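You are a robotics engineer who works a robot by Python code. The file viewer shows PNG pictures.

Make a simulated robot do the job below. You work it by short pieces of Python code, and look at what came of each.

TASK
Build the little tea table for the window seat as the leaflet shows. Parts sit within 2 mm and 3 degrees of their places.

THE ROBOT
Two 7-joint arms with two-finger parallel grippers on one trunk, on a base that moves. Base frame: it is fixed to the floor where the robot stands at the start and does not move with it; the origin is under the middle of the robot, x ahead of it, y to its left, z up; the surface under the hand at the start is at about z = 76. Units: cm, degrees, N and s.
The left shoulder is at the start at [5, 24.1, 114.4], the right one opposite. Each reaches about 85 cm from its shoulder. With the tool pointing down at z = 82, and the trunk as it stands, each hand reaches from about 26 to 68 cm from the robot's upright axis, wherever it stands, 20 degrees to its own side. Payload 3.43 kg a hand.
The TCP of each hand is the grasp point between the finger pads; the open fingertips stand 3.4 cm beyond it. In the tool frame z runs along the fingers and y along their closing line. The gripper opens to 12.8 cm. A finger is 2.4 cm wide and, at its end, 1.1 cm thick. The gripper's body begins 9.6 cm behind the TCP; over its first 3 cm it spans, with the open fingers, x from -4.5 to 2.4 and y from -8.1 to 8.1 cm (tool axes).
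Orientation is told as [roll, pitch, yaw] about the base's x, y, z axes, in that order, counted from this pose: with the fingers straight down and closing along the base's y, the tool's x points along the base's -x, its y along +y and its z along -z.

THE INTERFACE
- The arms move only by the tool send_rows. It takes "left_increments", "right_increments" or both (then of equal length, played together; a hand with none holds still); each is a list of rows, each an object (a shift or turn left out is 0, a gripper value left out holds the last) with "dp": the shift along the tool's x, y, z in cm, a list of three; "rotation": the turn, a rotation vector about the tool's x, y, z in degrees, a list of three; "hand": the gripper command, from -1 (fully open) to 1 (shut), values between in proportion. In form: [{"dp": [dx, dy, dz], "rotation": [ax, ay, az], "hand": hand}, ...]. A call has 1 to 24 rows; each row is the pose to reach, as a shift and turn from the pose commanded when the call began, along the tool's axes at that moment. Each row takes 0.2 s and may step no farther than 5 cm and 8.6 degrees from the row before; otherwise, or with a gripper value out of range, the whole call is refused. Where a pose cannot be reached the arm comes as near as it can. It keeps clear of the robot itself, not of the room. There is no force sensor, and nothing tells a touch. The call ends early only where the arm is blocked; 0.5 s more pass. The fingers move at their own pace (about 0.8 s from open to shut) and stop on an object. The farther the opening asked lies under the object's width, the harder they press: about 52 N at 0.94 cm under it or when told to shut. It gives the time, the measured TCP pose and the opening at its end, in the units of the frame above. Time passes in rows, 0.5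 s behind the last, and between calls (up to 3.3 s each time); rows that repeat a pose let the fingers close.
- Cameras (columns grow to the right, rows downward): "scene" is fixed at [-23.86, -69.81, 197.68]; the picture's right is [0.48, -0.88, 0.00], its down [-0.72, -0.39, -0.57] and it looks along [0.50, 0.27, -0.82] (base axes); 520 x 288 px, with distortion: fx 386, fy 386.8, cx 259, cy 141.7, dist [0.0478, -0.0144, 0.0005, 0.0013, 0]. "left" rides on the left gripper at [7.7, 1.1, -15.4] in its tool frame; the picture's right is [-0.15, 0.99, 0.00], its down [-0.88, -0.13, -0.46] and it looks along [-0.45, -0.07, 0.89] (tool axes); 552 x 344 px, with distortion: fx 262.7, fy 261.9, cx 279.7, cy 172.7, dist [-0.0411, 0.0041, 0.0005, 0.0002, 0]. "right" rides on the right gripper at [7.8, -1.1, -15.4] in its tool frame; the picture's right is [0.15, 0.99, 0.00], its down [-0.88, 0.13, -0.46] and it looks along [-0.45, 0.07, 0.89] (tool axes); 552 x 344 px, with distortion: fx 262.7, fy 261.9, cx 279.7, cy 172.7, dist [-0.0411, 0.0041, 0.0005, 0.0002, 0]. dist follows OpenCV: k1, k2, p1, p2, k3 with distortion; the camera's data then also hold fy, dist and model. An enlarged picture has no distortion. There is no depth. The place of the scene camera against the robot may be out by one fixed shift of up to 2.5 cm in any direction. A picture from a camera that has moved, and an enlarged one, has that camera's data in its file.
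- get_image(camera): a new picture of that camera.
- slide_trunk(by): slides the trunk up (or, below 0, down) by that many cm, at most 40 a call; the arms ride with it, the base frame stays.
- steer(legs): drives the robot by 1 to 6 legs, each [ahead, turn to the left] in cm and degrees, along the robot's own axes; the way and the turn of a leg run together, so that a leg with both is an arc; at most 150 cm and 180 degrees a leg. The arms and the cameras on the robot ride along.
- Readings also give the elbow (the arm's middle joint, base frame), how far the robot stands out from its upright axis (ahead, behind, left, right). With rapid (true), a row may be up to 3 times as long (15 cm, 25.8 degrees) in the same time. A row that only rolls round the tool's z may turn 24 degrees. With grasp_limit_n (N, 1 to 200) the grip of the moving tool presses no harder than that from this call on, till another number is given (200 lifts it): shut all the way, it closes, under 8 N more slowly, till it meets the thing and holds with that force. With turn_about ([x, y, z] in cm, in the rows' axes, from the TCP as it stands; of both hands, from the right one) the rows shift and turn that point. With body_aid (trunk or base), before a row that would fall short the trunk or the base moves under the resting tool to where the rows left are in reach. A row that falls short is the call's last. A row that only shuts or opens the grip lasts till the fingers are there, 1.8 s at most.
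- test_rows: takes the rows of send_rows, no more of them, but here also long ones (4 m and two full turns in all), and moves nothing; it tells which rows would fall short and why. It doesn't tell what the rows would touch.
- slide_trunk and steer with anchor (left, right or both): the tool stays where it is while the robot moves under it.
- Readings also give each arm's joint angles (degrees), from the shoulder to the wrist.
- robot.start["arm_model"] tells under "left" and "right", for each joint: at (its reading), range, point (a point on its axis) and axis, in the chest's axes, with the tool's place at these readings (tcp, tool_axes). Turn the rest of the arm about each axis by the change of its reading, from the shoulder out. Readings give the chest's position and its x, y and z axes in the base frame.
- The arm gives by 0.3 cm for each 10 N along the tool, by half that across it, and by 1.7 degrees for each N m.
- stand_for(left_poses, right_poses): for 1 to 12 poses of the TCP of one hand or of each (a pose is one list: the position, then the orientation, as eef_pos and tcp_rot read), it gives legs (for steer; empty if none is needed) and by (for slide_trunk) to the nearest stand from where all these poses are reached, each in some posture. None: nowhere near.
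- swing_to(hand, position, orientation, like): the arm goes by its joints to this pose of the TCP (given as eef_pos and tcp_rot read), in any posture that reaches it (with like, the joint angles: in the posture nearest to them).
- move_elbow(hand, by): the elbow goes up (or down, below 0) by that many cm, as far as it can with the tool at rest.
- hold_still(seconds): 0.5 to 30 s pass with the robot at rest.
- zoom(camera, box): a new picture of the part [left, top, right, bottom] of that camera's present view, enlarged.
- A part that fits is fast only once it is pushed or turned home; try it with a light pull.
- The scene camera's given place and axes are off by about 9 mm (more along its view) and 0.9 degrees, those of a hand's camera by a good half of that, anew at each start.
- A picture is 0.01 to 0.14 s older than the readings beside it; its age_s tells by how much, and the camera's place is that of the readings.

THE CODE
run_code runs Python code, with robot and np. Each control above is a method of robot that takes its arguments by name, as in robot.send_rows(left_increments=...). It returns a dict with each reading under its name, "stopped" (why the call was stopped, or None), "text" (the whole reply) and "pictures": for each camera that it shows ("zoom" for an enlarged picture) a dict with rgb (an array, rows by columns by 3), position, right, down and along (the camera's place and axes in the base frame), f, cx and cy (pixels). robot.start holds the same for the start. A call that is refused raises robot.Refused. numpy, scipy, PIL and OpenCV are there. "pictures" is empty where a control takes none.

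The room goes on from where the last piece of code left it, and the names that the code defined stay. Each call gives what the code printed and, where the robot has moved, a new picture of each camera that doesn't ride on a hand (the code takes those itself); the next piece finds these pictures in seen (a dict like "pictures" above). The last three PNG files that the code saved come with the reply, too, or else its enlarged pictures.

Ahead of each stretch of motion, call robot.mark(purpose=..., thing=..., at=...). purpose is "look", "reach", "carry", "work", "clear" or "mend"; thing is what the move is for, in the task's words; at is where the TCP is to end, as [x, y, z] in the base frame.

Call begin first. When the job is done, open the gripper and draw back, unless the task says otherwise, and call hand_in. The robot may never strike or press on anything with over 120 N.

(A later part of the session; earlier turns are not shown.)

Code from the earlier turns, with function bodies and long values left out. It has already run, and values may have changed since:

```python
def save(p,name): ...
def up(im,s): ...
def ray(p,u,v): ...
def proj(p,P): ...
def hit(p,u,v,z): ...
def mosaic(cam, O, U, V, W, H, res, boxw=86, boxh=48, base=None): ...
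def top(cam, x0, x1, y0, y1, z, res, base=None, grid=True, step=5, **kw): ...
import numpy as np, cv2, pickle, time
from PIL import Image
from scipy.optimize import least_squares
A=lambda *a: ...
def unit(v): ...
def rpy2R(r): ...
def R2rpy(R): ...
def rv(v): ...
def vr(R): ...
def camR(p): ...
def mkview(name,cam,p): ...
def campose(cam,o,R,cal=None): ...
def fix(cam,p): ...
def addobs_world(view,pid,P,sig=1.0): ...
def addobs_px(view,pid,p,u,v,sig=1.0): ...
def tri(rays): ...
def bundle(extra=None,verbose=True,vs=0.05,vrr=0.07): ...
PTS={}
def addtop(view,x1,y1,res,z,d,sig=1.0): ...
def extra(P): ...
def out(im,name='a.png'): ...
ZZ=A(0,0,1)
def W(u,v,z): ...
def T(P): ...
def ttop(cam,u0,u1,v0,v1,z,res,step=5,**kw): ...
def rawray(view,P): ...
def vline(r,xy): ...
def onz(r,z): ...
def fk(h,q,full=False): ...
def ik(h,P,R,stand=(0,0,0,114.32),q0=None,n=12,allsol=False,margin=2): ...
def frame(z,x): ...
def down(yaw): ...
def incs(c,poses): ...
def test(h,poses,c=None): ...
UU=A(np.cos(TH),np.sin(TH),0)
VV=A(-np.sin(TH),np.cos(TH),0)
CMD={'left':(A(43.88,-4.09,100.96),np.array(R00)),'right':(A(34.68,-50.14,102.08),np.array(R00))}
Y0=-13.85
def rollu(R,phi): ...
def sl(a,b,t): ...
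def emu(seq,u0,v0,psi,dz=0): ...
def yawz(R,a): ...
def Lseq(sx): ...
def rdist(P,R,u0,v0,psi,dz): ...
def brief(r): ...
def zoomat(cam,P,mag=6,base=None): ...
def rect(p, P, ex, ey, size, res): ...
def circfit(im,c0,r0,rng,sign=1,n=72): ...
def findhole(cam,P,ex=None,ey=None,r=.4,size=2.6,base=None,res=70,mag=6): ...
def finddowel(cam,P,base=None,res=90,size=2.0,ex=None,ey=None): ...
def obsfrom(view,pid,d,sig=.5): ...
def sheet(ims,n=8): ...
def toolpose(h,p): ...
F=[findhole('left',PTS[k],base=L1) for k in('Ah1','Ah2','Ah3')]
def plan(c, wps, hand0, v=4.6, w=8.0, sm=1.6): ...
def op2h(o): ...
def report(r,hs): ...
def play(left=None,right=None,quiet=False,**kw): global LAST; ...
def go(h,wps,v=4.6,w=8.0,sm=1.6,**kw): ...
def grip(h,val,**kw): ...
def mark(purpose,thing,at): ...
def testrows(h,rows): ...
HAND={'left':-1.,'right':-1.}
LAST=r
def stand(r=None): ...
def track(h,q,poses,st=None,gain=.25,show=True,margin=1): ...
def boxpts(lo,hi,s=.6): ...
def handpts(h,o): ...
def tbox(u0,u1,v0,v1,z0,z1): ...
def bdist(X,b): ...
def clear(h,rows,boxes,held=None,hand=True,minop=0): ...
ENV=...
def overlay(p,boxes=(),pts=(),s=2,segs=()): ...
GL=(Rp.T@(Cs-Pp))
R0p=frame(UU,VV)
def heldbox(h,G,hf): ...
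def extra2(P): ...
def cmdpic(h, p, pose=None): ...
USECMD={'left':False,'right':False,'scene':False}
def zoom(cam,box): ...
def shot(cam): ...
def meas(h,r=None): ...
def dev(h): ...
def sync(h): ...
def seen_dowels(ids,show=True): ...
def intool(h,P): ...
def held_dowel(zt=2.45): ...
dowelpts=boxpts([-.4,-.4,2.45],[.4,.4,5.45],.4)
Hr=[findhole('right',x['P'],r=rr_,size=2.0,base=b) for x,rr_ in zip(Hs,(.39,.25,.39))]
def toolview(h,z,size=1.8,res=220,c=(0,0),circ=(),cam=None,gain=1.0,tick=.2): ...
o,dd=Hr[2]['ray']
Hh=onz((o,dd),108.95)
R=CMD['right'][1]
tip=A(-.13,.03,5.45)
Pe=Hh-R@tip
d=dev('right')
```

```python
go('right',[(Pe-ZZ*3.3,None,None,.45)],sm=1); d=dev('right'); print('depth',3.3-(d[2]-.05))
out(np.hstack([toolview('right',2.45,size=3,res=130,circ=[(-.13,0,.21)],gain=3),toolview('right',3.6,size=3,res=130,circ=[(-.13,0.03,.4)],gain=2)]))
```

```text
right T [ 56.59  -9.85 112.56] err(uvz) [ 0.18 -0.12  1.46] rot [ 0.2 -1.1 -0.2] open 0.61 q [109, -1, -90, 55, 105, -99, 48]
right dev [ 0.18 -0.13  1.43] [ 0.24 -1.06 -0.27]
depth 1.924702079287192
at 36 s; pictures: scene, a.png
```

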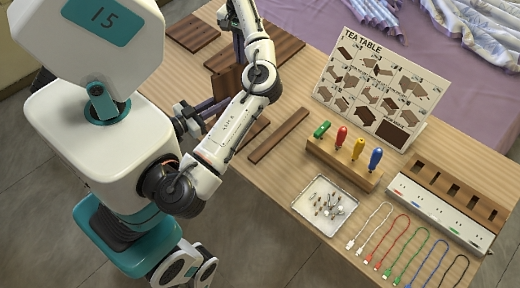

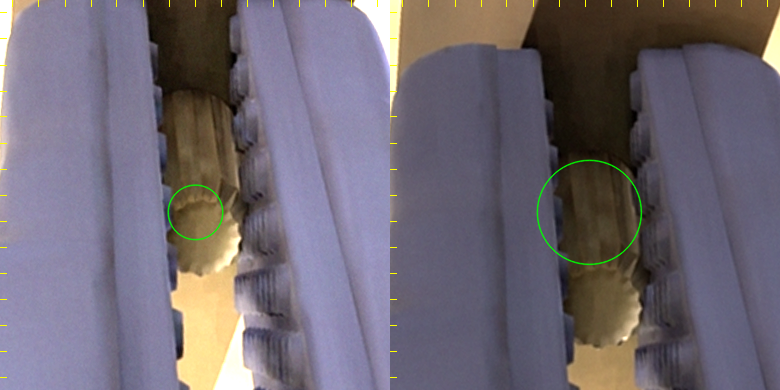

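```python
def holeview(cam,P,n=ZZ,size=1.4,res=300,depths=(1.2,1.5,1.8),r=.4,ex=None,ey=None,pose=None):
    ex=-VV if ex is None else ex; ey=-UU if ey is None else ey
    if pose is not None: USECMD[cam]=False
    d=findhole(cam,P,r=r,ex=ex,ey=ey); p=d['p']; im,f=rect(p,d['P'],ex,ey,size,res); im=(255*(im/255.)**.45*1.5).clip(0,255).astype(np.uint8)
    o,ray_=d['ray']; N=im.shape[0]; print('slope',np.array([ray_@ex,ray_@ey])/abs(ray_@n),'r',d['r'])
    for k,dep in enumerate(depths):
        B=d['P']-n*dep; t=((d['P']-o)@n)/((B-o)@n); Q=o+(B-o)*t-d['P']
        for a in range(0,360,20): cv2.ellipse(im,(int(N/2+Q@ex*res),int(N/2+Q@ey*res)),(int(r*t*res),)*2,0,a,a+3,[(255,0,0),(0,255,0),(0,100,255)][k%3],1)
    if pose is not None: USECMD[cam]=True
    return im
ims=[holeview('right',Hr[0]['P'],pose=1),holeview('right',Hr[1]['P'],r=.25,depths=(2,3,4),pose=1)]
out(np.hstack(ims))
Image.fromarray(up(np.hstack([(255*(F[i]['im']/255.)**.45*1.5).clip(0,255).astype(np.uint8) for i in range(3)]),2.5)).save('b.png')
for i in range(3): r_=F[i]['ray'][1]; print(T(r_/abs(r_[2])))
```

```text
slope [-0.212  0.041] r 0.40088696155023296
slope [-0.17  -0.195] r 0.25180594020212066
[ 0.197  0.225 -1.   ]
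[ 0.298  0.225 -1.   ]
[ 0.4    0.225 -1.   ]
at 36 s; pictures: a.png, b.png
```

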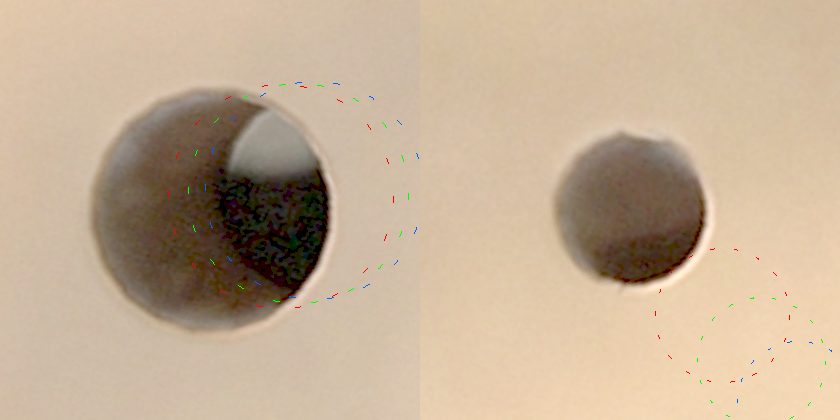

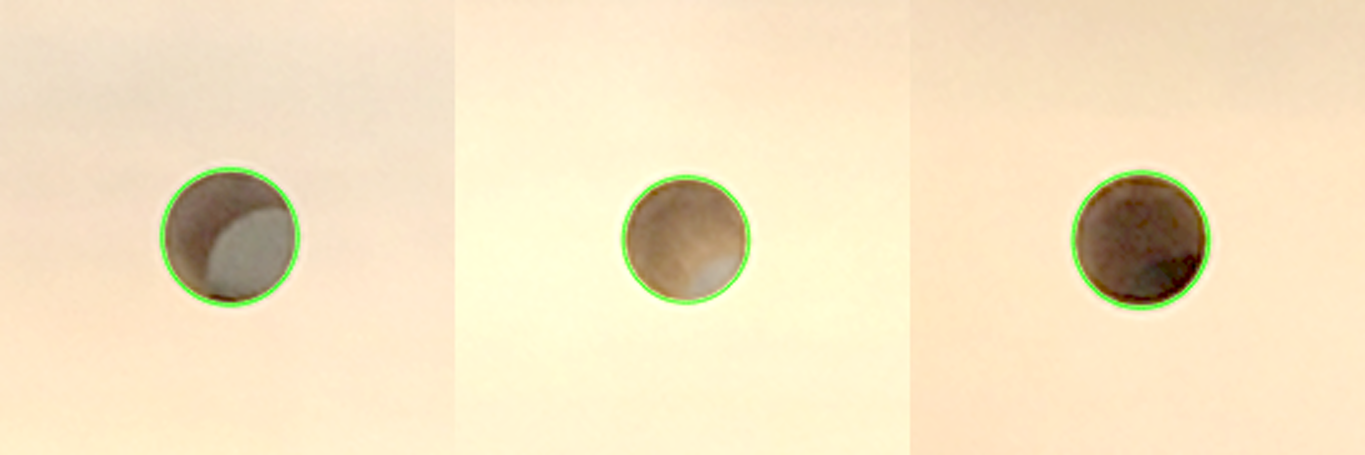

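```python
Pc=Hh+ZZ*3.4
mark('work','dowel',Pc+ZZ*1.0)
go('right',[(Pe-ZZ*2.0,None,1,1.2)],sm=.5,quiet=True); grip('right',op2h(1.6),quiet=True)
go('right',[(Pc+ZZ*2.3,None,None,1.5)],sm=.8,quiet=True); d0=dev('right')
out(np.hstack([toolview('right',3.9,size=3,res=130,circ=[(0,0,.21)],gain=2),toolview('right',5.7,size=3,res=130,circ=[(0,0,.4)],gain=2)]),'b.png')
Ht=finddowel('right',Hh+ZZ*1.8); print(T(Ht['P']-Hh),Ht['r'],Ht['e'])
grip('right',1,quiet=True)
for zc in (0.0,):
    go('right',[(Pc+ZZ*zc,None,None,.5)],sm=1); d=dev('right'); print('give',d[2]-d0[2],'protrusion',zc+d[2]-d0[2])
```

```text
right dev [ 0.04 -0.03  0.02] [ 0.05 -0.16 -0.04]
[0.095 0.633 1.8  ] 0.20946181286490528 0.8939424978372266
right T [ 56.55  -9.89 113.87] err(uvz) [ 0.02 -0.22  1.52] rot [ 0.6 -0.9 -0. ] open 0.0 q [110, -2, -91, 53, 107, -100, 47]
right dev [ 0.02 -0.12  1.57] [ 0.54 -0.9  -0.1 ]
give 1.550485961403183 protrusion 1.550485961403183
at 41 s; pictures: scene, b.png
```

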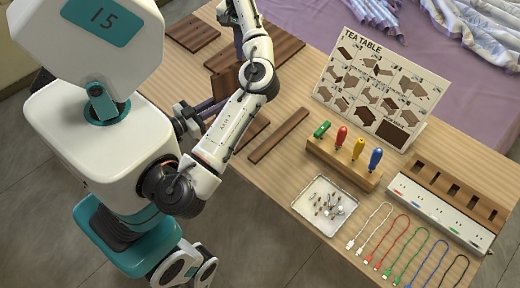

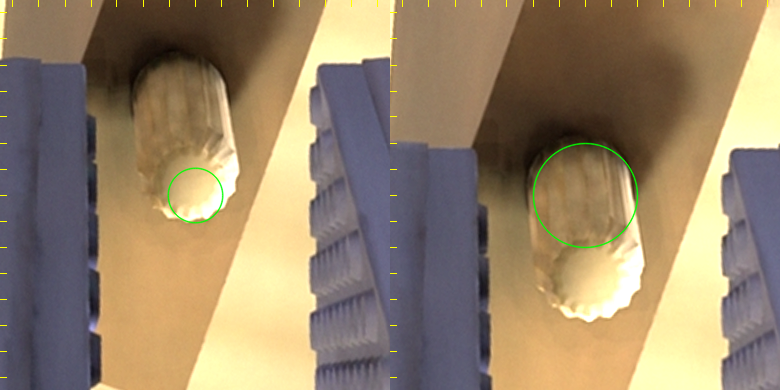

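```python
for zc in (-0.8,):
    go('right',[(Pc+ZZ*zc,None,None,.4)],sm=1); d=dev('right'); print('give',d[2]-d0[2],'protrusion',zc+d[2]-d0[2]); dev('left')
out(np.hstack([up(zoomat('right',Hh,4)['rgb'],1.3)]))
```

```text
right T [ 56.48  -9.8  113.78] err(uvz) [-0.06 -0.12  2.23] rot [ 0.6 -1.1 -0.2] open 0.0 q [110, -1, -91, 54, 106, -100, 47]
right dev [ 0.02 -0.13  2.18] [ 0.62 -1.14 -0.3 ]
give 2.15313340281827 protrusion 1.3531334028182698
left dev [ 0.06 -0.08  0.14] [-0.04  0.22 -0.07]
at 42 s; pictures: scene, a.png
```

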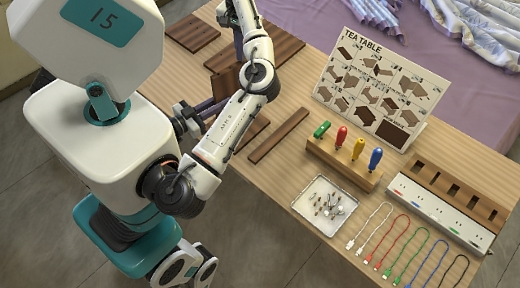

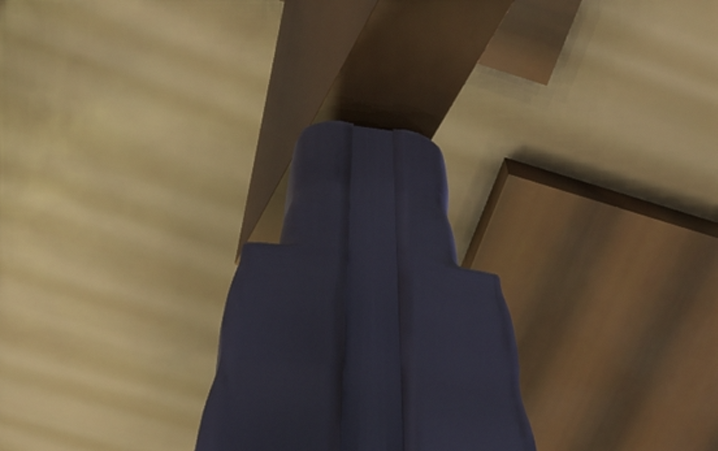

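```python
mark('clear','dowel',Pc+ZZ*2.6)
go('right',[(Pc+ZZ*1.9,None,1,1.2),(Pc+ZZ*2.6,None,op2h(2.0),.6),(Pc+ZZ*2.65,None,op2h(2.0),.05)],sm=.8,quiet=True); dev('right')
def protr(cam,H,n=ZZ,hs=(1.0,1.2,1.4,1.6,1.8),res=260,gain=1.6):
    # side view on the plane through the dowel's axis, facing the camera, plus rings at given heights
    p=zoomat(cam,H+n*.6); im=np.clip(up(p['rgb'],3).astype(float)*gain,0,255).astype(np.uint8); f=lambda X:((proj(p,X)+.5)*3-.5)
    e1=unit(np.cross(n,p['along'])); e2=np.cross(n,e1); th=np.linspace(0,2*np.pi,40)[:,None]
    def ring(h,r,col):
        for q in f(H+n*h+r*(np.cos(th)*e1+np.sin(th)*e2)): cv2.circle(im,(int(q[0]),int(q[1])),1,col,-1)
    ring(0,.4,(0,255,0))
    for h,col in zip(hs,[(255,0,0),(0,255,0),(0,100,255),(255,0,255),(0,255,255)]): ring(h,.21,col)
    c=f(H+n*.6)[0].astype(int); return im[max(0,c[1]-230):c[1]+230,max(0,c[0]-200):c[0]+200]
b=shot('right'); h0=findhole('right',Hr[0]['P']-ZZ*.1,base=b); h1=findhole('right',Hr[1]['P']-ZZ*.1,r=.25,base=b); print(T(h0['P']),T(h1['P']),np.linalg.norm(h0['P']-h1['P']))
Hh2=2*h1['P']-h0['P']; print(T(Hh2-Hh))
out(np.hstack([protr('right',Hh2,hs=(1.2,1.8)),protr('right',Hh2,hs=())]))
```

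```text
right dev [ 0.11 -0.03  0.06] [ 0.17 -0.04 -0.15]
[ 47.74   -8.196 108.95 ] [ 52.137  -8.956 108.95 ] 4.461525690045275
[-0.002 -0.043  0.   ]
at 43 s; pictures: scene, a.png
```

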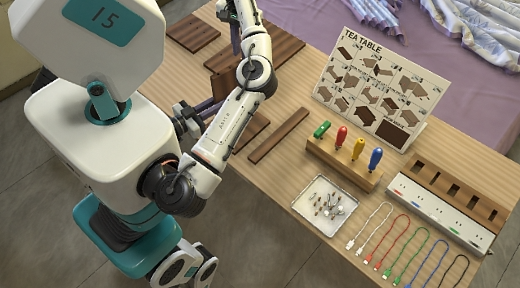

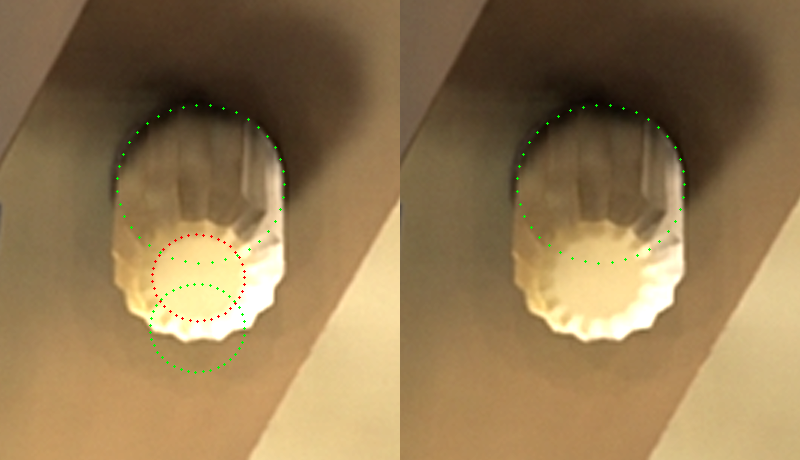

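```python
DOW=[0,1,3,4,5,6,7,8,9]
def fetch_dowel(i,via,yaw=0,op=1.4,off=(0,0),obst={},depth=.95):
    R=down(Y0+yaw); Pd=PTS[f'd{i}']+ZZ*(3.4+1.6)
    rows=plan(CMD['right'],via+[(Pd+ZZ*5,R,op2h(op)),(Pd,None,None,2.5)],HAND['right'])
    cl=clear('right',rows[1:],dict(ENV,**obst)); t=testrows('right',rows); print(len(rows),cl,t)
    assert 'every row' in t and min(v[0] for v in cl.values())>.8
    mark('reach','dowel',PTS[f'd{i}']+ZZ*2.45); play(right=rows)
    sh=seen_dowels(DOW,False); assert np.linalg.norm(sh)<.6
    Pt=PTS[f'd{i}']+sh+W(off[0],off[1],0)
    go('right',[(Pt+ZZ*4.0,None,None,1.2),(Pt+ZZ*(3.4-depth),None,None,1.0)],sm=1,quiet=True)
    a=zoomat('right',Pt,5)['rgb']; r=grip('right',1); DOW.remove(i)
    out(np.hstack([a,zoomat('right',Pt,5)['rgb']]),'c.png')
    return r
SHB=heldbox('left',GL,[15.65,.9,6.98])
c=CMD['right']
fetch_dowel(0,[(c[0]+ZZ*2.5,None,None,2.5),(W(54,-24,116),down(Y0+6)),(W(52,-45,100),down(Y0))],op=1.35,off=(0,.04),obst={'shelf':SHB})
out(np.hstack([toolview('right',2.45,circ=[(0,0,.21)],gain=2.5),toolview('right',5.2,circ=[(0,0,.4)],gain=2)]))
```

```text
17 {'table': (4.76, 15), 'rack': (6.49, 14), 'drivers': (5.49, 14), 'Tkey': (7.88, 15), 'tray': (3.51, 15), 'shelf': (4.66, 1)} every row is in reach
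right T [ 54.71 -53.49  84.14] err(uvz) [ 0.11 -0.17 -0.  ] rot [ 0.3 -0.3  0.2] open 1.4 q [82, 59, -103, 79, 90, -70, 21]
ok [0, 1, 3, 4, 5, 6, 7, 8, 9] shift [-0.133  0.044  0.062] res 0.009
right T [ 54.62 -53.41  81.7 ] err(uvz) [ 0.15 -0.17  0.05] rot [ 0.2 -0.1  0.1] open 0.61 q [80, 58, -103, 77, 90, -67, 21]
at 49 s; pictures: scene, c.png, a.png
```

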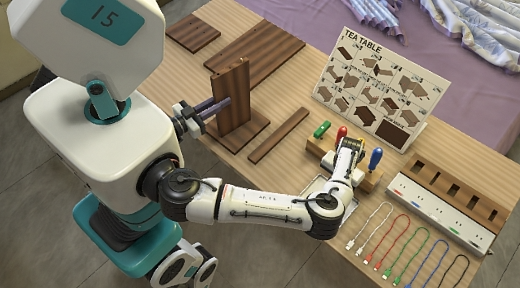

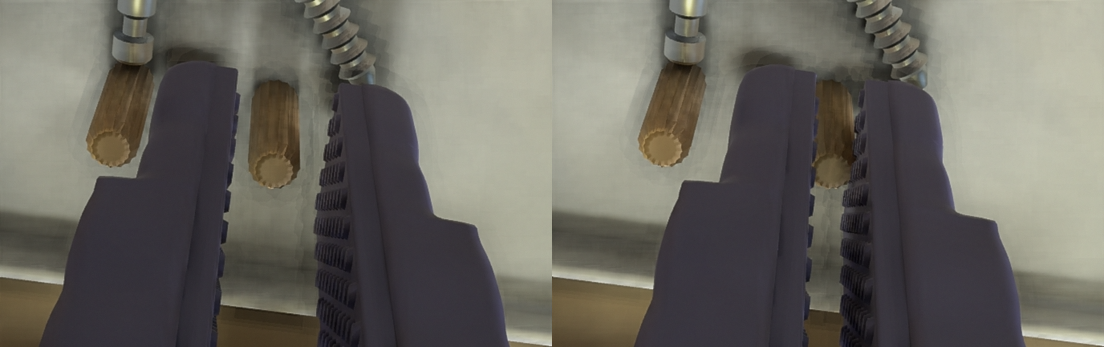

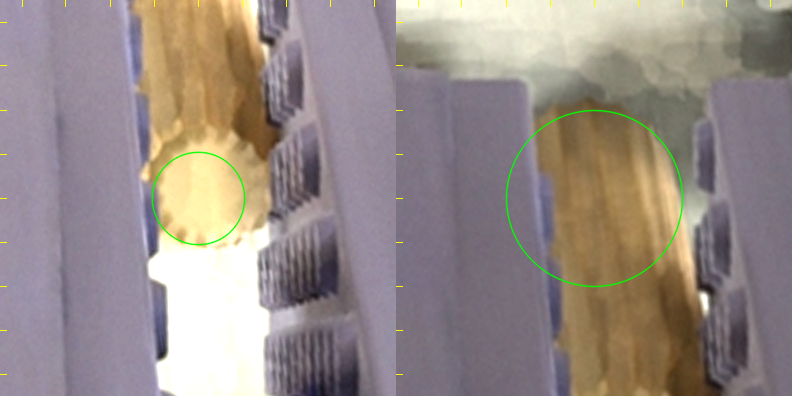

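```python
def carry_dowel(H,via,yaw=10,obst={},hov=1.8,tip=(0,0,5.45),thing='dowel'):
    R=down(Y0+yaw); Ph=H+ZZ*hov-R@A(tip); c=CMD['right']
    rows=plan(c,[(c[0]+ZZ*4,None,None,2.5)]+via+[(Ph+ZZ*1.5,R),(Ph,None,None,1.5)],1)
    cl=clear('right',rows[2:],dict(ENV,**obst),dowelpts); t=testrows('right',rows); print(len(rows),cl,t)
    assert 'every row' in t and min(v[0] for v in cl.values())>1.2
    mark('carry',thing,H+ZZ*4.4); play(right=rows)
    d=findhole('right',H,size=2.2); print('hole',T(d['P']),'off',T(d['P']-H),round(d['r'],3),round(d['e'],2)); return d
def start_dowel(H,tip,cmd=1.6,back=.55):
    R=CMD['right'][1]; Pe=H-R@A(tip); d0=dev('right')
    mark('work','dowel',Pe-ZZ*1.0)
    go('right',[(Pe+ZZ*.5,None,None,1.0),(Pe-ZZ*cmd,None,None,.5)],sm=1,quiet=True); d=dev('right'); give=d[2]-d0[2]
    print('give',round(give,2),'depth',round(cmd-give,2)); return cmd-give,d0
def push_dowel(H,depth,d0,final=1.2,give=2.15):
    Pc=H+ZZ*3.4; c=CMD['right'][0]; top_=3.0-depth
    Pu=c.copy(); Pu[2]=H[2]+5.45-depth-.1
    play(right=[(Pu,CMD['right'][1],1),(Pu,CMD['right'][1],op2h(1.5)),(Pu,CMD['right'][1],op2h(1.5)),(Pu,CMD['right'][1],op2h(1.5))]+plan((Pu,CMD['right'][1]),[(Pc+ZZ*(top_+.7),None,None,1.2)],op2h(1.5),sm=.6),quiet=True)
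    a=protr('right',H,hs=(1.2,1.8,2.4)); grip('right',1,quiet=True)
    mark('work','dowel',Pc+ZZ*final)
    zc=final+.15-give
    go('right',[(Pc+ZZ*(top_-.3),None,None,.8),(Pc+ZZ*zc,None,None,.5)],sm=1,quiet=True); d=dev('right'); print('give',round(d[2]-d0[2],2),'reading',round(zc+d[2]-d0[2],2))
    mark('clear','dowel',Pc+ZZ*(final+1.5))
    go('right',[(Pc+ZZ*(final+.6),None,1,1.3),(Pc+ZZ*(final+1.4),None,op2h(1.9),.7),(Pc+ZZ*(final+1.5),None,op2h(1.9),.08)],sm=.8,quiet=True)
    out(np.hstack([a,protr('right',H,hs=(final,final+.6))]))
d=carry_dowel(h0['P'],[(W(51,-44,98),None),(W(49,-22,117),down(Y0+8))],obst={'shelf':SHB})
assert abs(d['r']-.4)<.02 and d['e']<.6
Hn=d['P']; dep,d0=start_dowel(Hn,(.03,0,5.45))
assert dep>.55
push_dowel(Hn,dep,d0)
```

```text
17 {'table': (6.4, 0), 'rack': (7.43, 0), 'drivers': (6.39, 0), 'tray': (5.15, 0), 'shelf': (1.84, 14)} every row is in reach
right T [ 47.54  -8.27 116.3 ] err(uvz) [-0.2  -0.07  0.1 ] rot [ 0.  -0.1  0. ] open 0.61 q [115, 3, -87, 74, 113, -101, 64]
hole [ 47.751  -8.239 108.95 ] off [ 0.01  -0.043  0.   ] 0.391 0.57
right dev [-0.2  -0.03  0.1 ] [ 0.01 -0.06 -0.04]
right dev [ 0.08 -0.05  0.64] [ 0.25 -0.4  -0.22]
give 0.55 depth 1.05
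right dev [0.04 0.08 2.11] [ 0.62 -0.66 -0.2 ]
give 2.01 reading 1.21
at 60 s; pictures: scene, a.png
```

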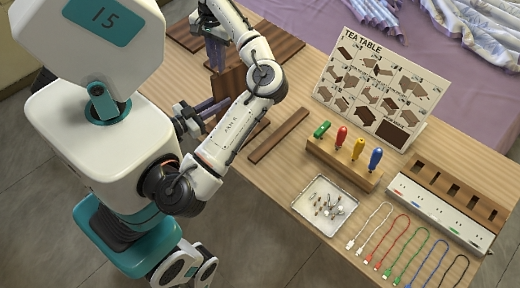

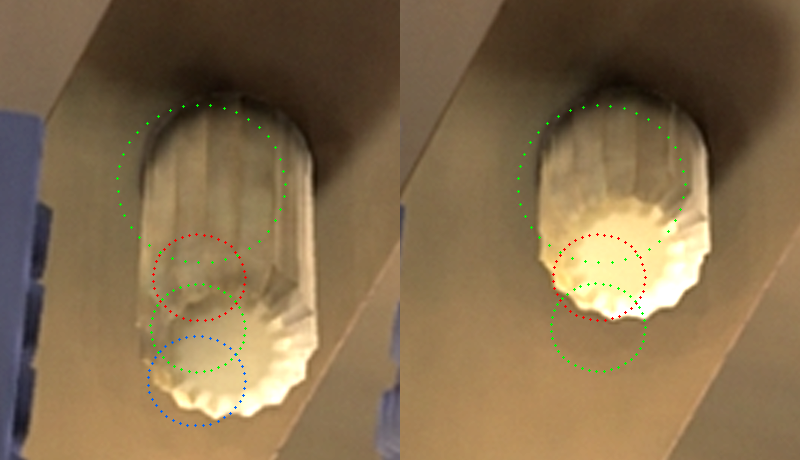

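```python
GL=A(3.05,0,5.25); SHF=A(15.66,.9,6.96)
shelfpts=np.vstack([boxpts(GL-SHF,GL+SHF,1.0),[[-13.8,0,5.25+4.48],[-13.8,0,5.25-4.48]]])
ZA=77.72
HA=[PTS[k].copy() for k in('Ah1','Ah2','Ah3')]
for x in HA: x[2]=ZA
ea=unit(HA[2]-HA[0]); Rs3=frame(ea,ZZ); tipL=A(-12.61-1.2,0,5.25)
P3=HA[1]-Rs3@tipL; print(T(P3))
c=CMD['left']
wl=[(c[0]+ZZ*3.5,None,None,2),(W(47.5,-6.5,100.5),yawz(rollu(R0p,-45),-8)),(W(48,-5.5,100),yawz(rollu(R0p,0),-5)),(W(48.4,-5.2,98),yawz(rollu(R0p,50),-2)),(P3+ZZ*3,Rs3),(P3+ZZ*1.0,None,None,1.2)]
rl=plan(c,wl,1,v=4,w=11); 
Rv=frame(VV*np.sin(np.radians(28))-ZZ*np.cos(np.radians(28)),-VV)
c=CMD['right']
wr=[(c[0]+ZZ*2.5,None,None,2.5),(W(48,-22,115),down(Y0+35),op2h(8)),(W(51,-31,102),sl(down(Y0+35),Rv,.6),-1),(W(52.5,-28,90),Rv)]
rr=plan(c,wr,HAND['right'])
print(len(rl),clear('left',rl[2:],ENV,shelfpts),testrows('left',rl))
print(len(rr),clear('right',rr[1:],dict(ENV,shelf=SHB)),testrows('right',rr))
def mutual(rl,rr,heldL=None,heldR=None):
    from scipy.spatial import cKDTree
    n=max(len(rl),len(rr)); best=(99,0)
    for i in range(n):
        a=rl[min(i,len(rl)-1)]; b=rr[min(i,len(rr)-1)]
        X=handpts('left',max(0,(1-a[2])*6.4)); Y=handpts('right',max(0,(1-b[2])*6.4))
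        if heldL is not None: X=np.vstack([X,heldL])
        if heldR is not None: Y=np.vstack([Y,heldR])
        d=cKDTree(X@a[1].T+a[0]).query(Y@b[1].T+b[0])[0].min()
        if d<best[0]: best=(round(d,1),i)
    return best
def wait(h,n): return [(CMD[h][0],CMD[h][1],HAND[h])]*n
rl=plan(CMD['left'],wl,1,v=4,w=8)
print(len(rl),mutual(wait('left',4)+rl,rr,shelfpts))
track('right',LAST['right_joint angles'],rr[3::4]);
```

```text
[48.507 -5.217 91.53 ]
22 {'table': (2.75, 19), 'sideA': (1.0, 19)} every row is in reach
14 {'Tkey': (7.15, 12), 'shelf': (4.11, 2)} every row is in reach
28 (np.float64(2.5), 0)
[ 48 -17 116] [ 113   19  -86   87  112 -102   46] elb [ 32 -32  12] 
[ 50 -27 107] [102  44 -86 105 103 -89   8] elb [ 28 -44   5] 
[ 52 -29  94] [ 81  53 -87 101 100 -69 -36] elb [ 25 -48  -3]
at 60 s; pictures: scene
```

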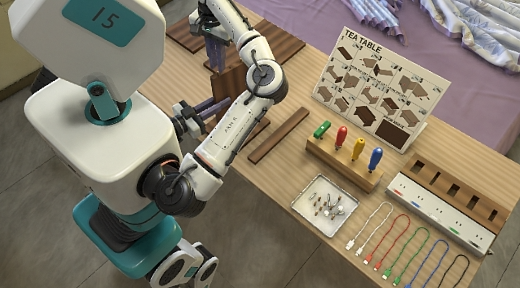

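```python
mark('carry','shelf board',P3)
play(left=wait('left',4)+rl,right=rr); dl=dev('left'); dr=dev('right')
USECMD['right']=False
tips=[CMD['left'][0]+CMD['left'][1]@(tipL+A(0,0,k)) for k in(-4.48,4.48)]
p=zoomat('right',HA[1]+ZZ*.8,4.5); out(overlay(p,pts=tips+HA,s=2.6),'a.png')
p=zoomat('scene',HA[1]+ZZ*.8,6); out(overlay(p,[heldbox('left',GL,SHF)],pts=tips+HA,s=2.6),'b.png')
out(overlay(shot('left'),[tbox(43.79,63.71,-17,.14,75.92,ZA)],pts=HA,s=2),'c.png')
```

```text
left T [48.48 -5.39 92.62] err(uvz) [-0.03 -0.17  0.09] rot [-0.1  0.   0. ] open 1.78 q [45, 26, -106, 115, -52, -100, -80]
right T [ 52.52 -28.17  89.98] err(uvz) [ 0.02 -0.17 -0.02] rot [ 0.1 -0.1  0. ] open 12.64 q [74, 51, -86, 96, 100, -64, -50]
left dev [ 0.02 -0.13  0.1 ] [-0.08  0.02 -0.02]
right dev [ 0.06 -0.12 -0.02] [ 0.08 -0.06 -0.1 ]
at 67 s; pictures: scene, a.png, b.png, c.png
```

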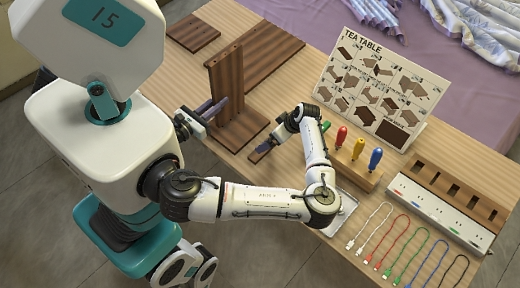

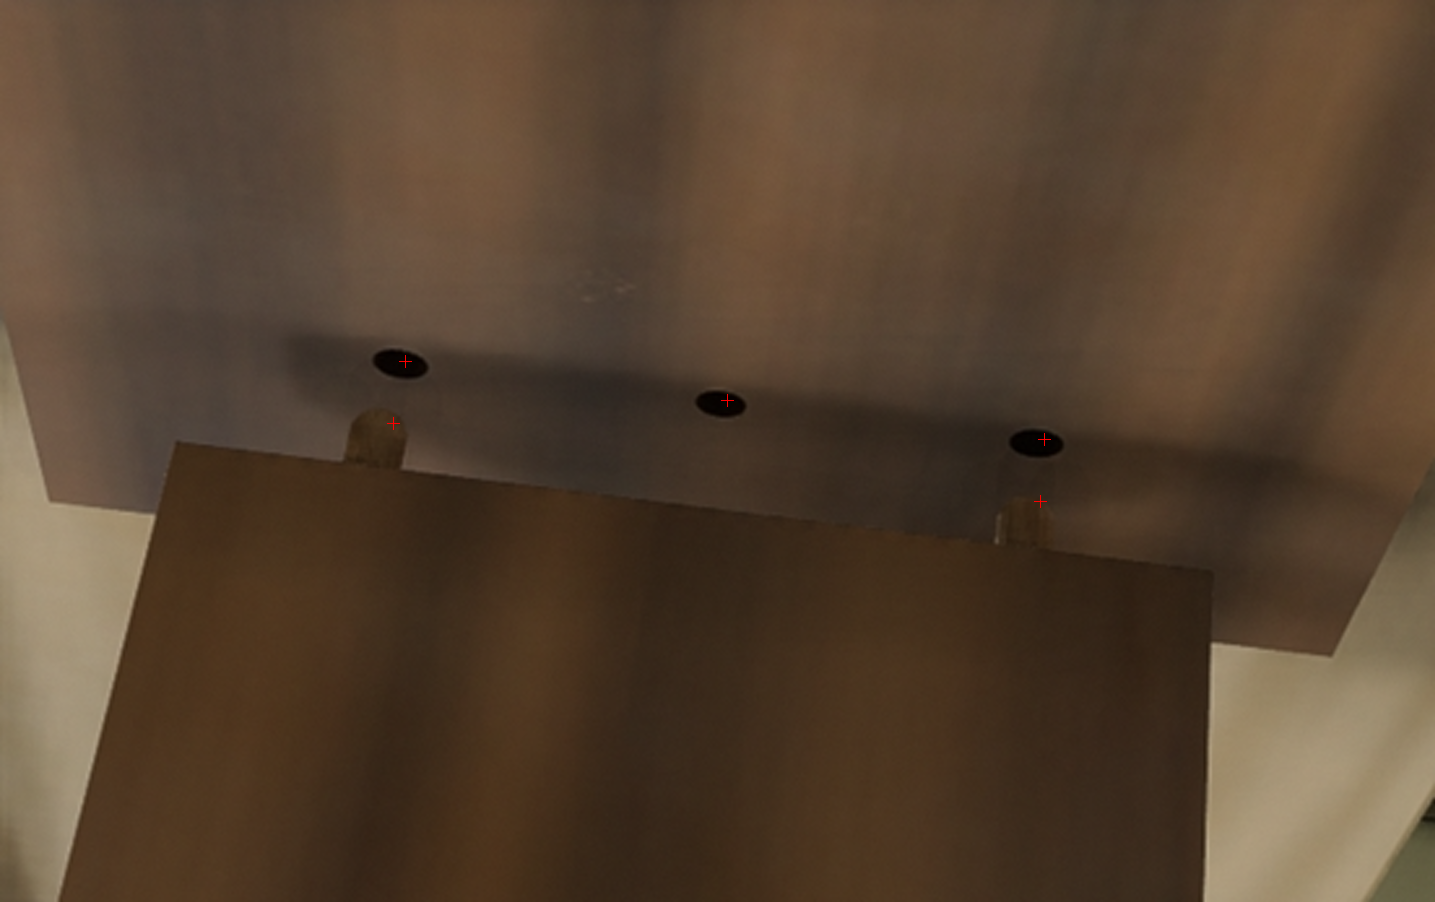

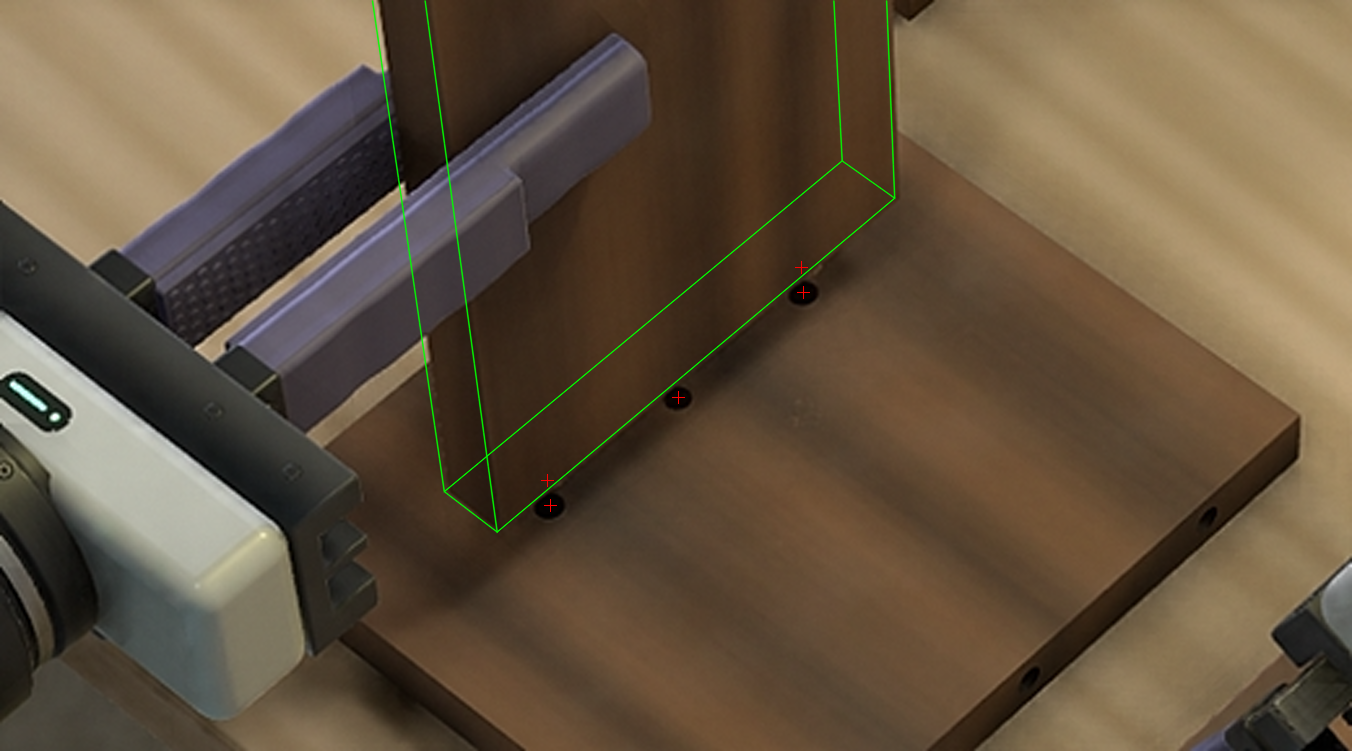

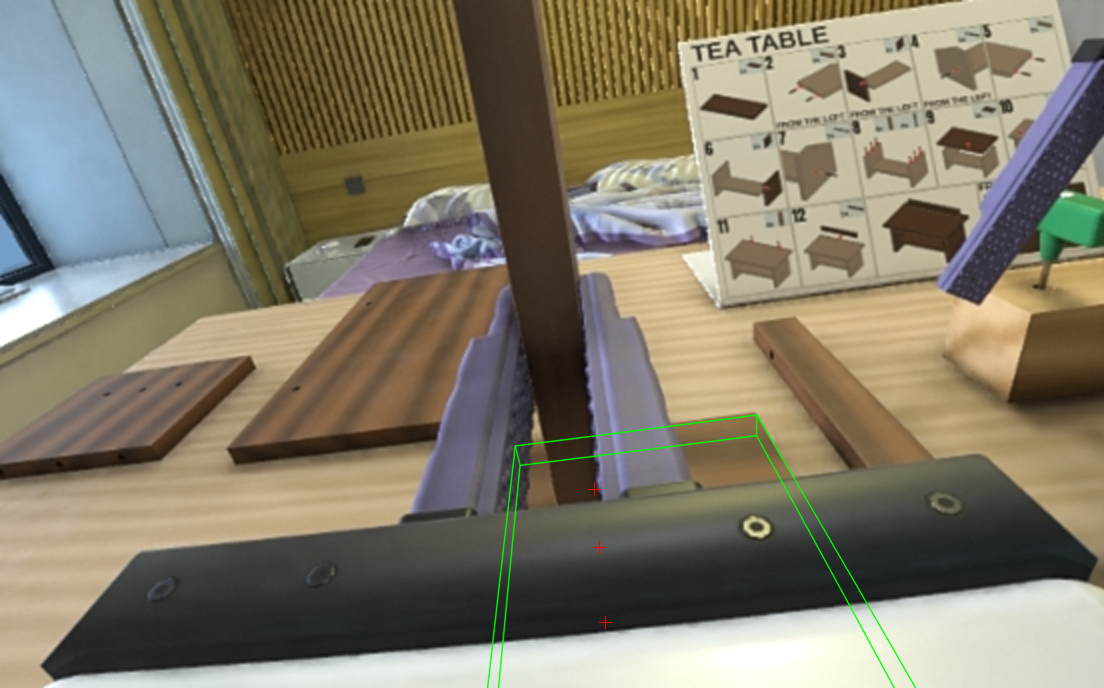

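```python
lib10=r'''
def edgepts(p,a,b,search=8,n=24,trim=.06,thr=2.0):
    im=cv2.GaussianBlur(p['rgb'].astype(np.float32),(0,0),.8); h,w=im.shape[:2]
    X=np.linspace(a+(b-a)*trim,b-(b-a)*trim,n); q=proj(p,X); t=proj(p,X+unit(b-a)*.05)-q; t/=np.linalg.norm(t,axis=1)[:,None]; nn=np.c_[-t[:,1],t[:,0]]
    s=np.arange(-search,search+.01,.25); res=[]
    for qi,ni,ti in zip(q,nn,t):
        if not(search+3<qi[0]<w-search-3 and search+3<qi[1]<h-search-3): continue
        G=qi+s[:,None,None]*ni+np.arange(-2,3)[None,:,None]*ti
        v=cv2.remap(im,G[...,0].astype(np.float32),G[...,1].astype(np.float32),cv2.INTER_CUBIC).mean(1); g=np.linalg.norm(np.gradient(v,axis=0),axis=1)*4
        k=g.argmax()
        if g[k]>thr and 0<k<len(s)-1: res.append(qi+s[k]*ni)
    return np.array(res).reshape(-1,2)
def fitedges(items,model,x0,sig,search=8,draw=None,s=2,thr=2.0):
    # items: [(picture,[edge keys])]; model(x,key)->(a,b)
    x=A(x0)
    for sr in(search,max(3,search/2),2.5):
        D=[]
        for k,(p,keys) in enumerate(items):
            for key in keys:
                q=edgepts(p,*model(x,key),search=sr,thr=thr)
                if len(q): D.append((k,key,q,np.array([ray(p,*a)[1] for a in q])))
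        def res(x):
            r=[]
            for k,key,q,d in D:
                p=items[k][0]; a,b=model(x,key); n=unit(np.cross(a-p['position'],b-p['position'])); r.append(d@n*p['f']/np.sqrt(max(1,len(q)/8)))
            return np.concatenate(r+[(x-A(x0))/A(sig)*.5])
        sol=least_squares(res,x,loss='cauchy',f_scale=.5); x=sol.x
    sd=np.sqrt(np.diag(np.linalg.pinv(sol.jac.T@sol.jac)))*.5
    print('fit',x,'+-',sd,'med',np.median(abs(sol.fun)).round(2),'n',[(k,key,len(q)) for k,key,q,d in D if len(q)<10])
    if draw:
        ims=[]
        for k,(p,keys) in enumerate(items):
            im=overlay(p,segs=[model(x,key) for key in keys],s=s)
            for kk,key,q,d in D:
                if kk==k:
                    for a in q: cv2.circle(im,(int((a[0]+.5)*s),int((a[1]+.5)*s)),1,(255,0,0),-1)
            ims.append(im)
        out(sheet(ims,max(1,int(1900//ims[0].shape[1]))),draw)
    return x
def boxedge(box,key):
    # key like 'x+-' : edge along axis x at signs of the two other axes ; optional (key,t0,t1)
    t0,t1=0,1
    if not isinstance(key,str): key,t0,t1=key
    c,R,hf=box; ax='xyz'.index(key[0]); o=[i for i in range(3) if i!=ax]; m=c.copy()
    for i,sg in zip(o,key[1:]): m=m+R[:,i]*hf[i]*(1 if sg=='+' else -1)
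    a,b=m-R[:,ax]*hf[ax],m+R[:,ax]*hf[ax]; return a+(b-a)*t0,a+(b-a)*t1
def movebox(box,x): return (box[0]+W(*x[:3]),rv(W(*x[3:6]))@box[1],box[2])
def reaim(p,pairs):
    # turn the picture's camera a little so that known points fall on their seen rays
    o=A(p['position']); a=np.array([unit(P-o) for P,d in pairs]); b=np.array([d for P,d in pairs])
    s=least_squares(lambda x:np.r_[(b@rv(x).T-a).ravel()*1000,x*2],np.zeros(3)); Rr=rv(s.x); q=dict(p)
    for k in('right','down','along'): q[k]=Rr@A(p[k])
    return q
'''
open('lib10.py','w').write(lib10); exec(lib10)
pairs={c:[(x,findhole(c,x,r=r_,size=1.6)['ray'][1]) for x,r_ in zip(HA,(.39,.36,.39))] for c in('right','scene')}
pr=reaim(zoomat('right',HA[1]+ZZ*2,4),pairs['right']); ps=reaim(zoomat('scene',HA[1]+ZZ*4,6),pairs['scene']); ps2=reaim(zoomat('scene',HA[1]+ZZ*28,6),pairs['scene'])
B0=(CMD['left'][0]+CMD['left'][1]@GL,np.array([UU,VV,ZZ]).T,A(6.96,.9,15.66)); B0=(B0[0],np.array([Rs3[:,2],-Rs3[:,1],Rs3[:,0]]).T,B0[2]); print(T(B0[1][:,1]))
mdl=lambda x,k: boxedge((lambda b:(b[0],b[1],b[2]+A(x[6],0,x[7])))(movebox(B0,x)),k)
x=fitedges([(pr,['x--',('z--',0,.2),('z+-',0,.2)]),(ps,['x--',('z-+',0,.3),('z+-',0,.25),('z--',0,.3)]),(ps2,['x++','x-+','y++','y-+',('z+-',.6,1),('z-+',.6,1)])],mdl,np.zeros(8),[.3,.3,.2,.4,.4,.4,.1,.1],search=8,draw='a.png',s=1.15)
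B=movebox(B0,x)
for k,Hk in((-4.48,HA[0]),(4.48,HA[2])): print(T(B[0]+B[1]@A(k,0,-15.66-x[7]-1.2)-Hk))
```

```text
[ 0.001  1.    -0.   ]
fit [ 0.122 -0.04  -0.019 -0.103  0.092 -0.181 -0.02   0.004] +- [0.015 0.019 0.024 0.074 0.062 0.076 0.005 0.024] med 0.13 n [(2, 'y++', 4)]
[ 0.102 -0.054  0.984]
[ 0.083 -0.083  0.97 ]
at 67 s; pictures: a.png
```

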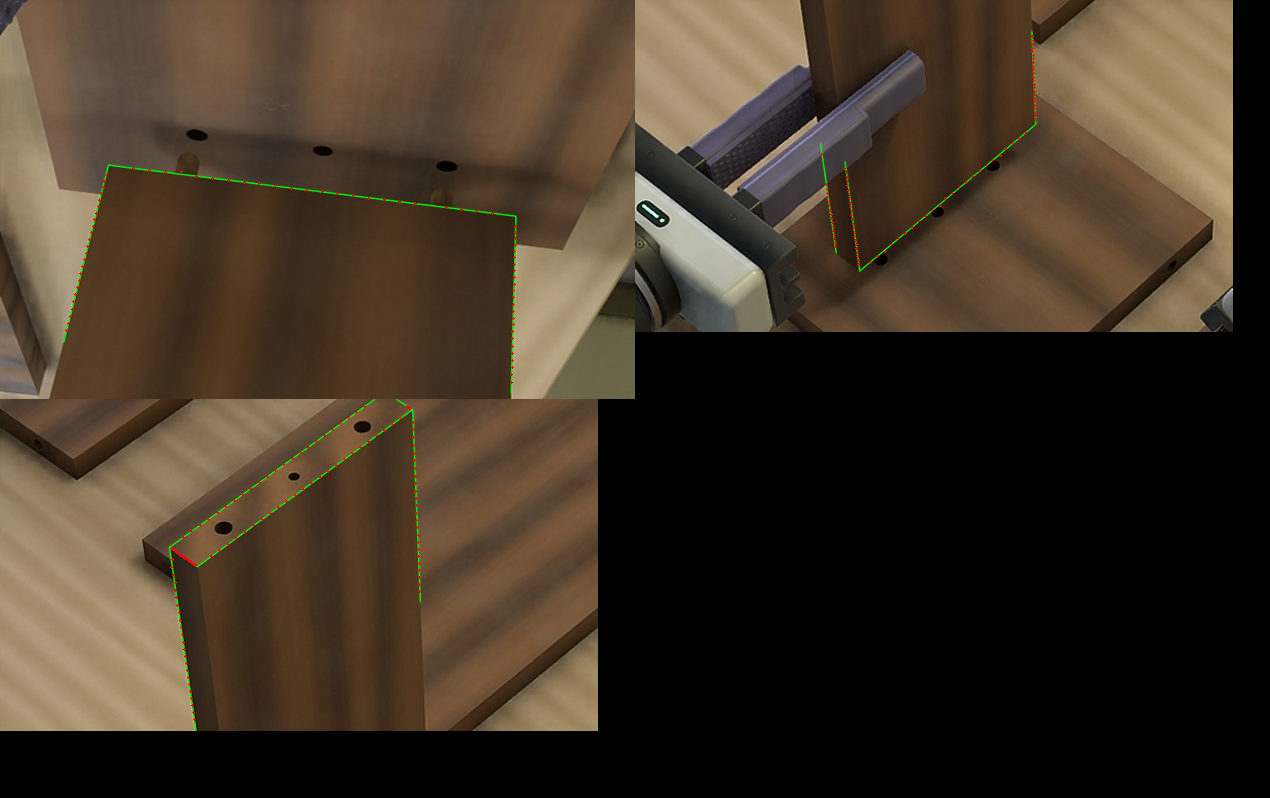

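```python
c=CMD['left']; P1=c[0]+W(-.09,.08,0); R1_=yawz(c[1],.15)
mark('work','shelf board onto side',P1-ZZ*1.7)
go('left',[(P1-ZZ*.6,R1_,None,.6),(P1-ZZ*1.7,None,None,.35)],sm=1); dev('left')
pr=reaim(zoomat('right',HA[1]+ZZ*2,4),pairs['right']); ps=reaim(zoomat('scene',HA[1]+ZZ*4,6),pairs['scene']); ps2=reaim(zoomat('scene',HA[1]+ZZ*29,6),pairs['scene'])
B0=(B[0]+W(-.09,.08,-1.6),B[1],A(6.94,.9,15.66))
x=fitedges([(pr,['x--',('z--',0,.2),('z+-',0,.2)]),(ps,['x--',('z-+',0,.3),('z+-',0,.25),('z--',0,.3)]),(ps2,['x++','x-+','y++','y-+',('z+-',.6,1),('z-+',.6,1)])],mdl,np.zeros(8),[.3,.3,.3,.4,.4,.4,.01,.01],search=10)
B=movebox(B0,x)
for k,Hk in((-4.48,HA[0]),(4.48,HA[2])): print(T(B[0]+B[1]@A(k,0,-15.66-x[7]-1.2)-Hk))
out(up(pr['rgb'],1.6))
```

```text
left T [48.34 -5.28 91.3 ] err(uvz) [-0.08 -0.14  0.47] rot [-0.2 -0.3 -0.2] open 1.78 q [43, 26, -107, 112, -53, -99, -77]
left dev [-0.08 -0.04  0.38] [-0.15 -0.33 -0.19]
fit [-0.028  0.097  0.198  0.009 -0.384 -0.013  0.008  0.035] +- [0.015 0.019 0.024 0.071 0.061 0.075 0.005 0.023] med 0.11 n []
[ 0.098  0.126 -0.479]
[ 0.078  0.096 -0.433]
at 68 s; pictures: scene, a.png
```

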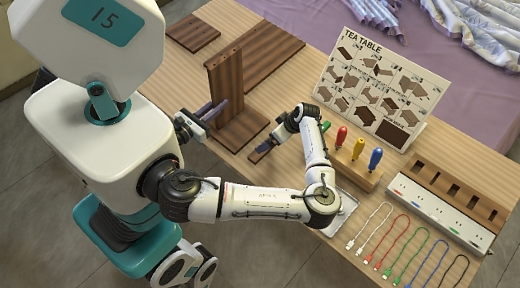

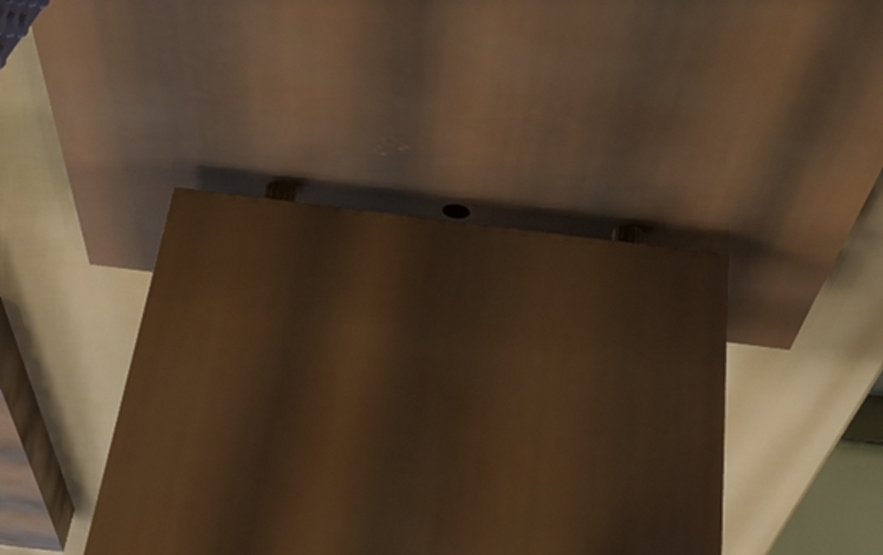

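```python
Ct=B[0]+B[1]@A(0,0,15.66); print(T(Ct)); Pt=Ct+ZZ*3.4; Rt=down(Y0+25)
c=CMD['right']
rr=plan(c,[(W(52,-27,104),sl(c[1],Rt,.35),0),(W(53,-18,117),sl(c[1],Rt,.8),1),(Pt+ZZ*2.5,Rt),(Pt+ZZ*.6,None,None,1.2)],-1)
print(len(rr),clear('right',rr,dict(ENV,shelf=B)),testrows('right',rr),mutual(wait('left',1),rr))
mark('reach','shelf board',Pt); play(right=rr); d0=dev('right')
mark('work','shelf board onto side',Pt-ZZ*.75)
cl=CMD['left']
play(right=plan(CMD['right'],[(Pt-ZZ*.45,None,None,.5)],1,sm=1),left=[(cl[0],cl[1],1),(cl[0]+ZZ*.1,cl[1],1),(cl[0]+ZZ*.2,cl[1],op2h(2.3)),(cl[0]+ZZ*.2,cl[1],op2h(2.3))],quiet=True)
dev('right')
go('right',[(Pt-ZZ*2.6,None,None,.45)],sm=1); d=dev('right'); print('give',d[2]-d0[2],'moved',2.6-(d[2]-d0[2]))
out(up(zoomat('scene',HA[1]+ZZ*2,6)['rgb'],2))
```

```text
[ 53.681  -5.06  109.819]
13 {'shelf': (0.59, 12)} every row is in reach (np.float64(13.8), 0)
right T [ 53.52  -5.14 113.96] err(uvz) [-0.16 -0.08  0.14] rot [0.1 0.2 0. ] open 0.0 q [110, -8, -88, 52, 106, -102, 37]
right dev [-0.13 -0.06  0.07] [ 0.09  0.15 -0.08]
right dev [-0.01 -0.15  0.37] [ 0.15 -0.16 -0.18]
right T [ 53.51  -5.36 112.6 ] err(uvz) [-0.17 -0.3   1.98] rot [ 0.3 -0.5 -0. ] open 0.0 q [109, -7, -90, 54, 107, -99, 38]
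right dev [-0.09 -0.24  1.97] [ 0.36 -0.48 -0.18]
give 1.902127339595296 moved 0.6978726604047041
at 74 s; pictures: scene, a.png
```

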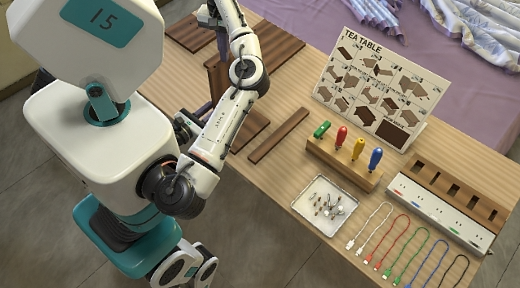

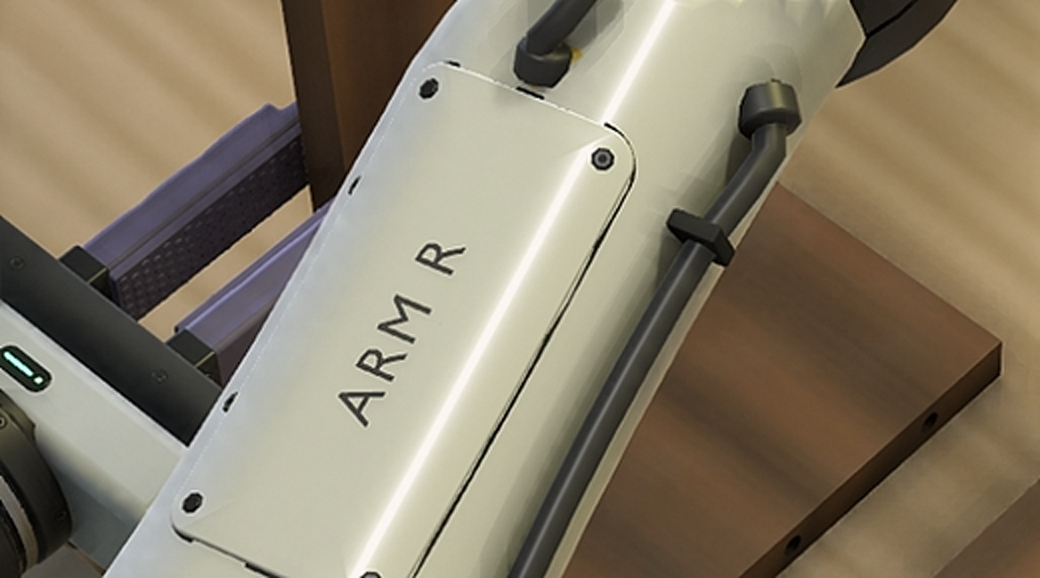

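```python
go('right',[(Pt-ZZ*3.25,None,None,.4)],sm=1); d=dev('right'); print('give',d[2]-d0[2],'moved',3.25-(d[2]-d0[2]))
```

```text
right T [ 53.55  -5.36 112.55] err(uvz) [-0.13 -0.3   2.58] rot [ 0.4 -0.5 -0.1] open 0.0 q [109, -7, -90, 53, 106, -99, 38]
right dev [-0.03 -0.27  2.52] [ 0.39 -0.4  -0.27]
give 2.4586112068424626 moved 0.7913887931575374
at 75 s; pictures: scene
```

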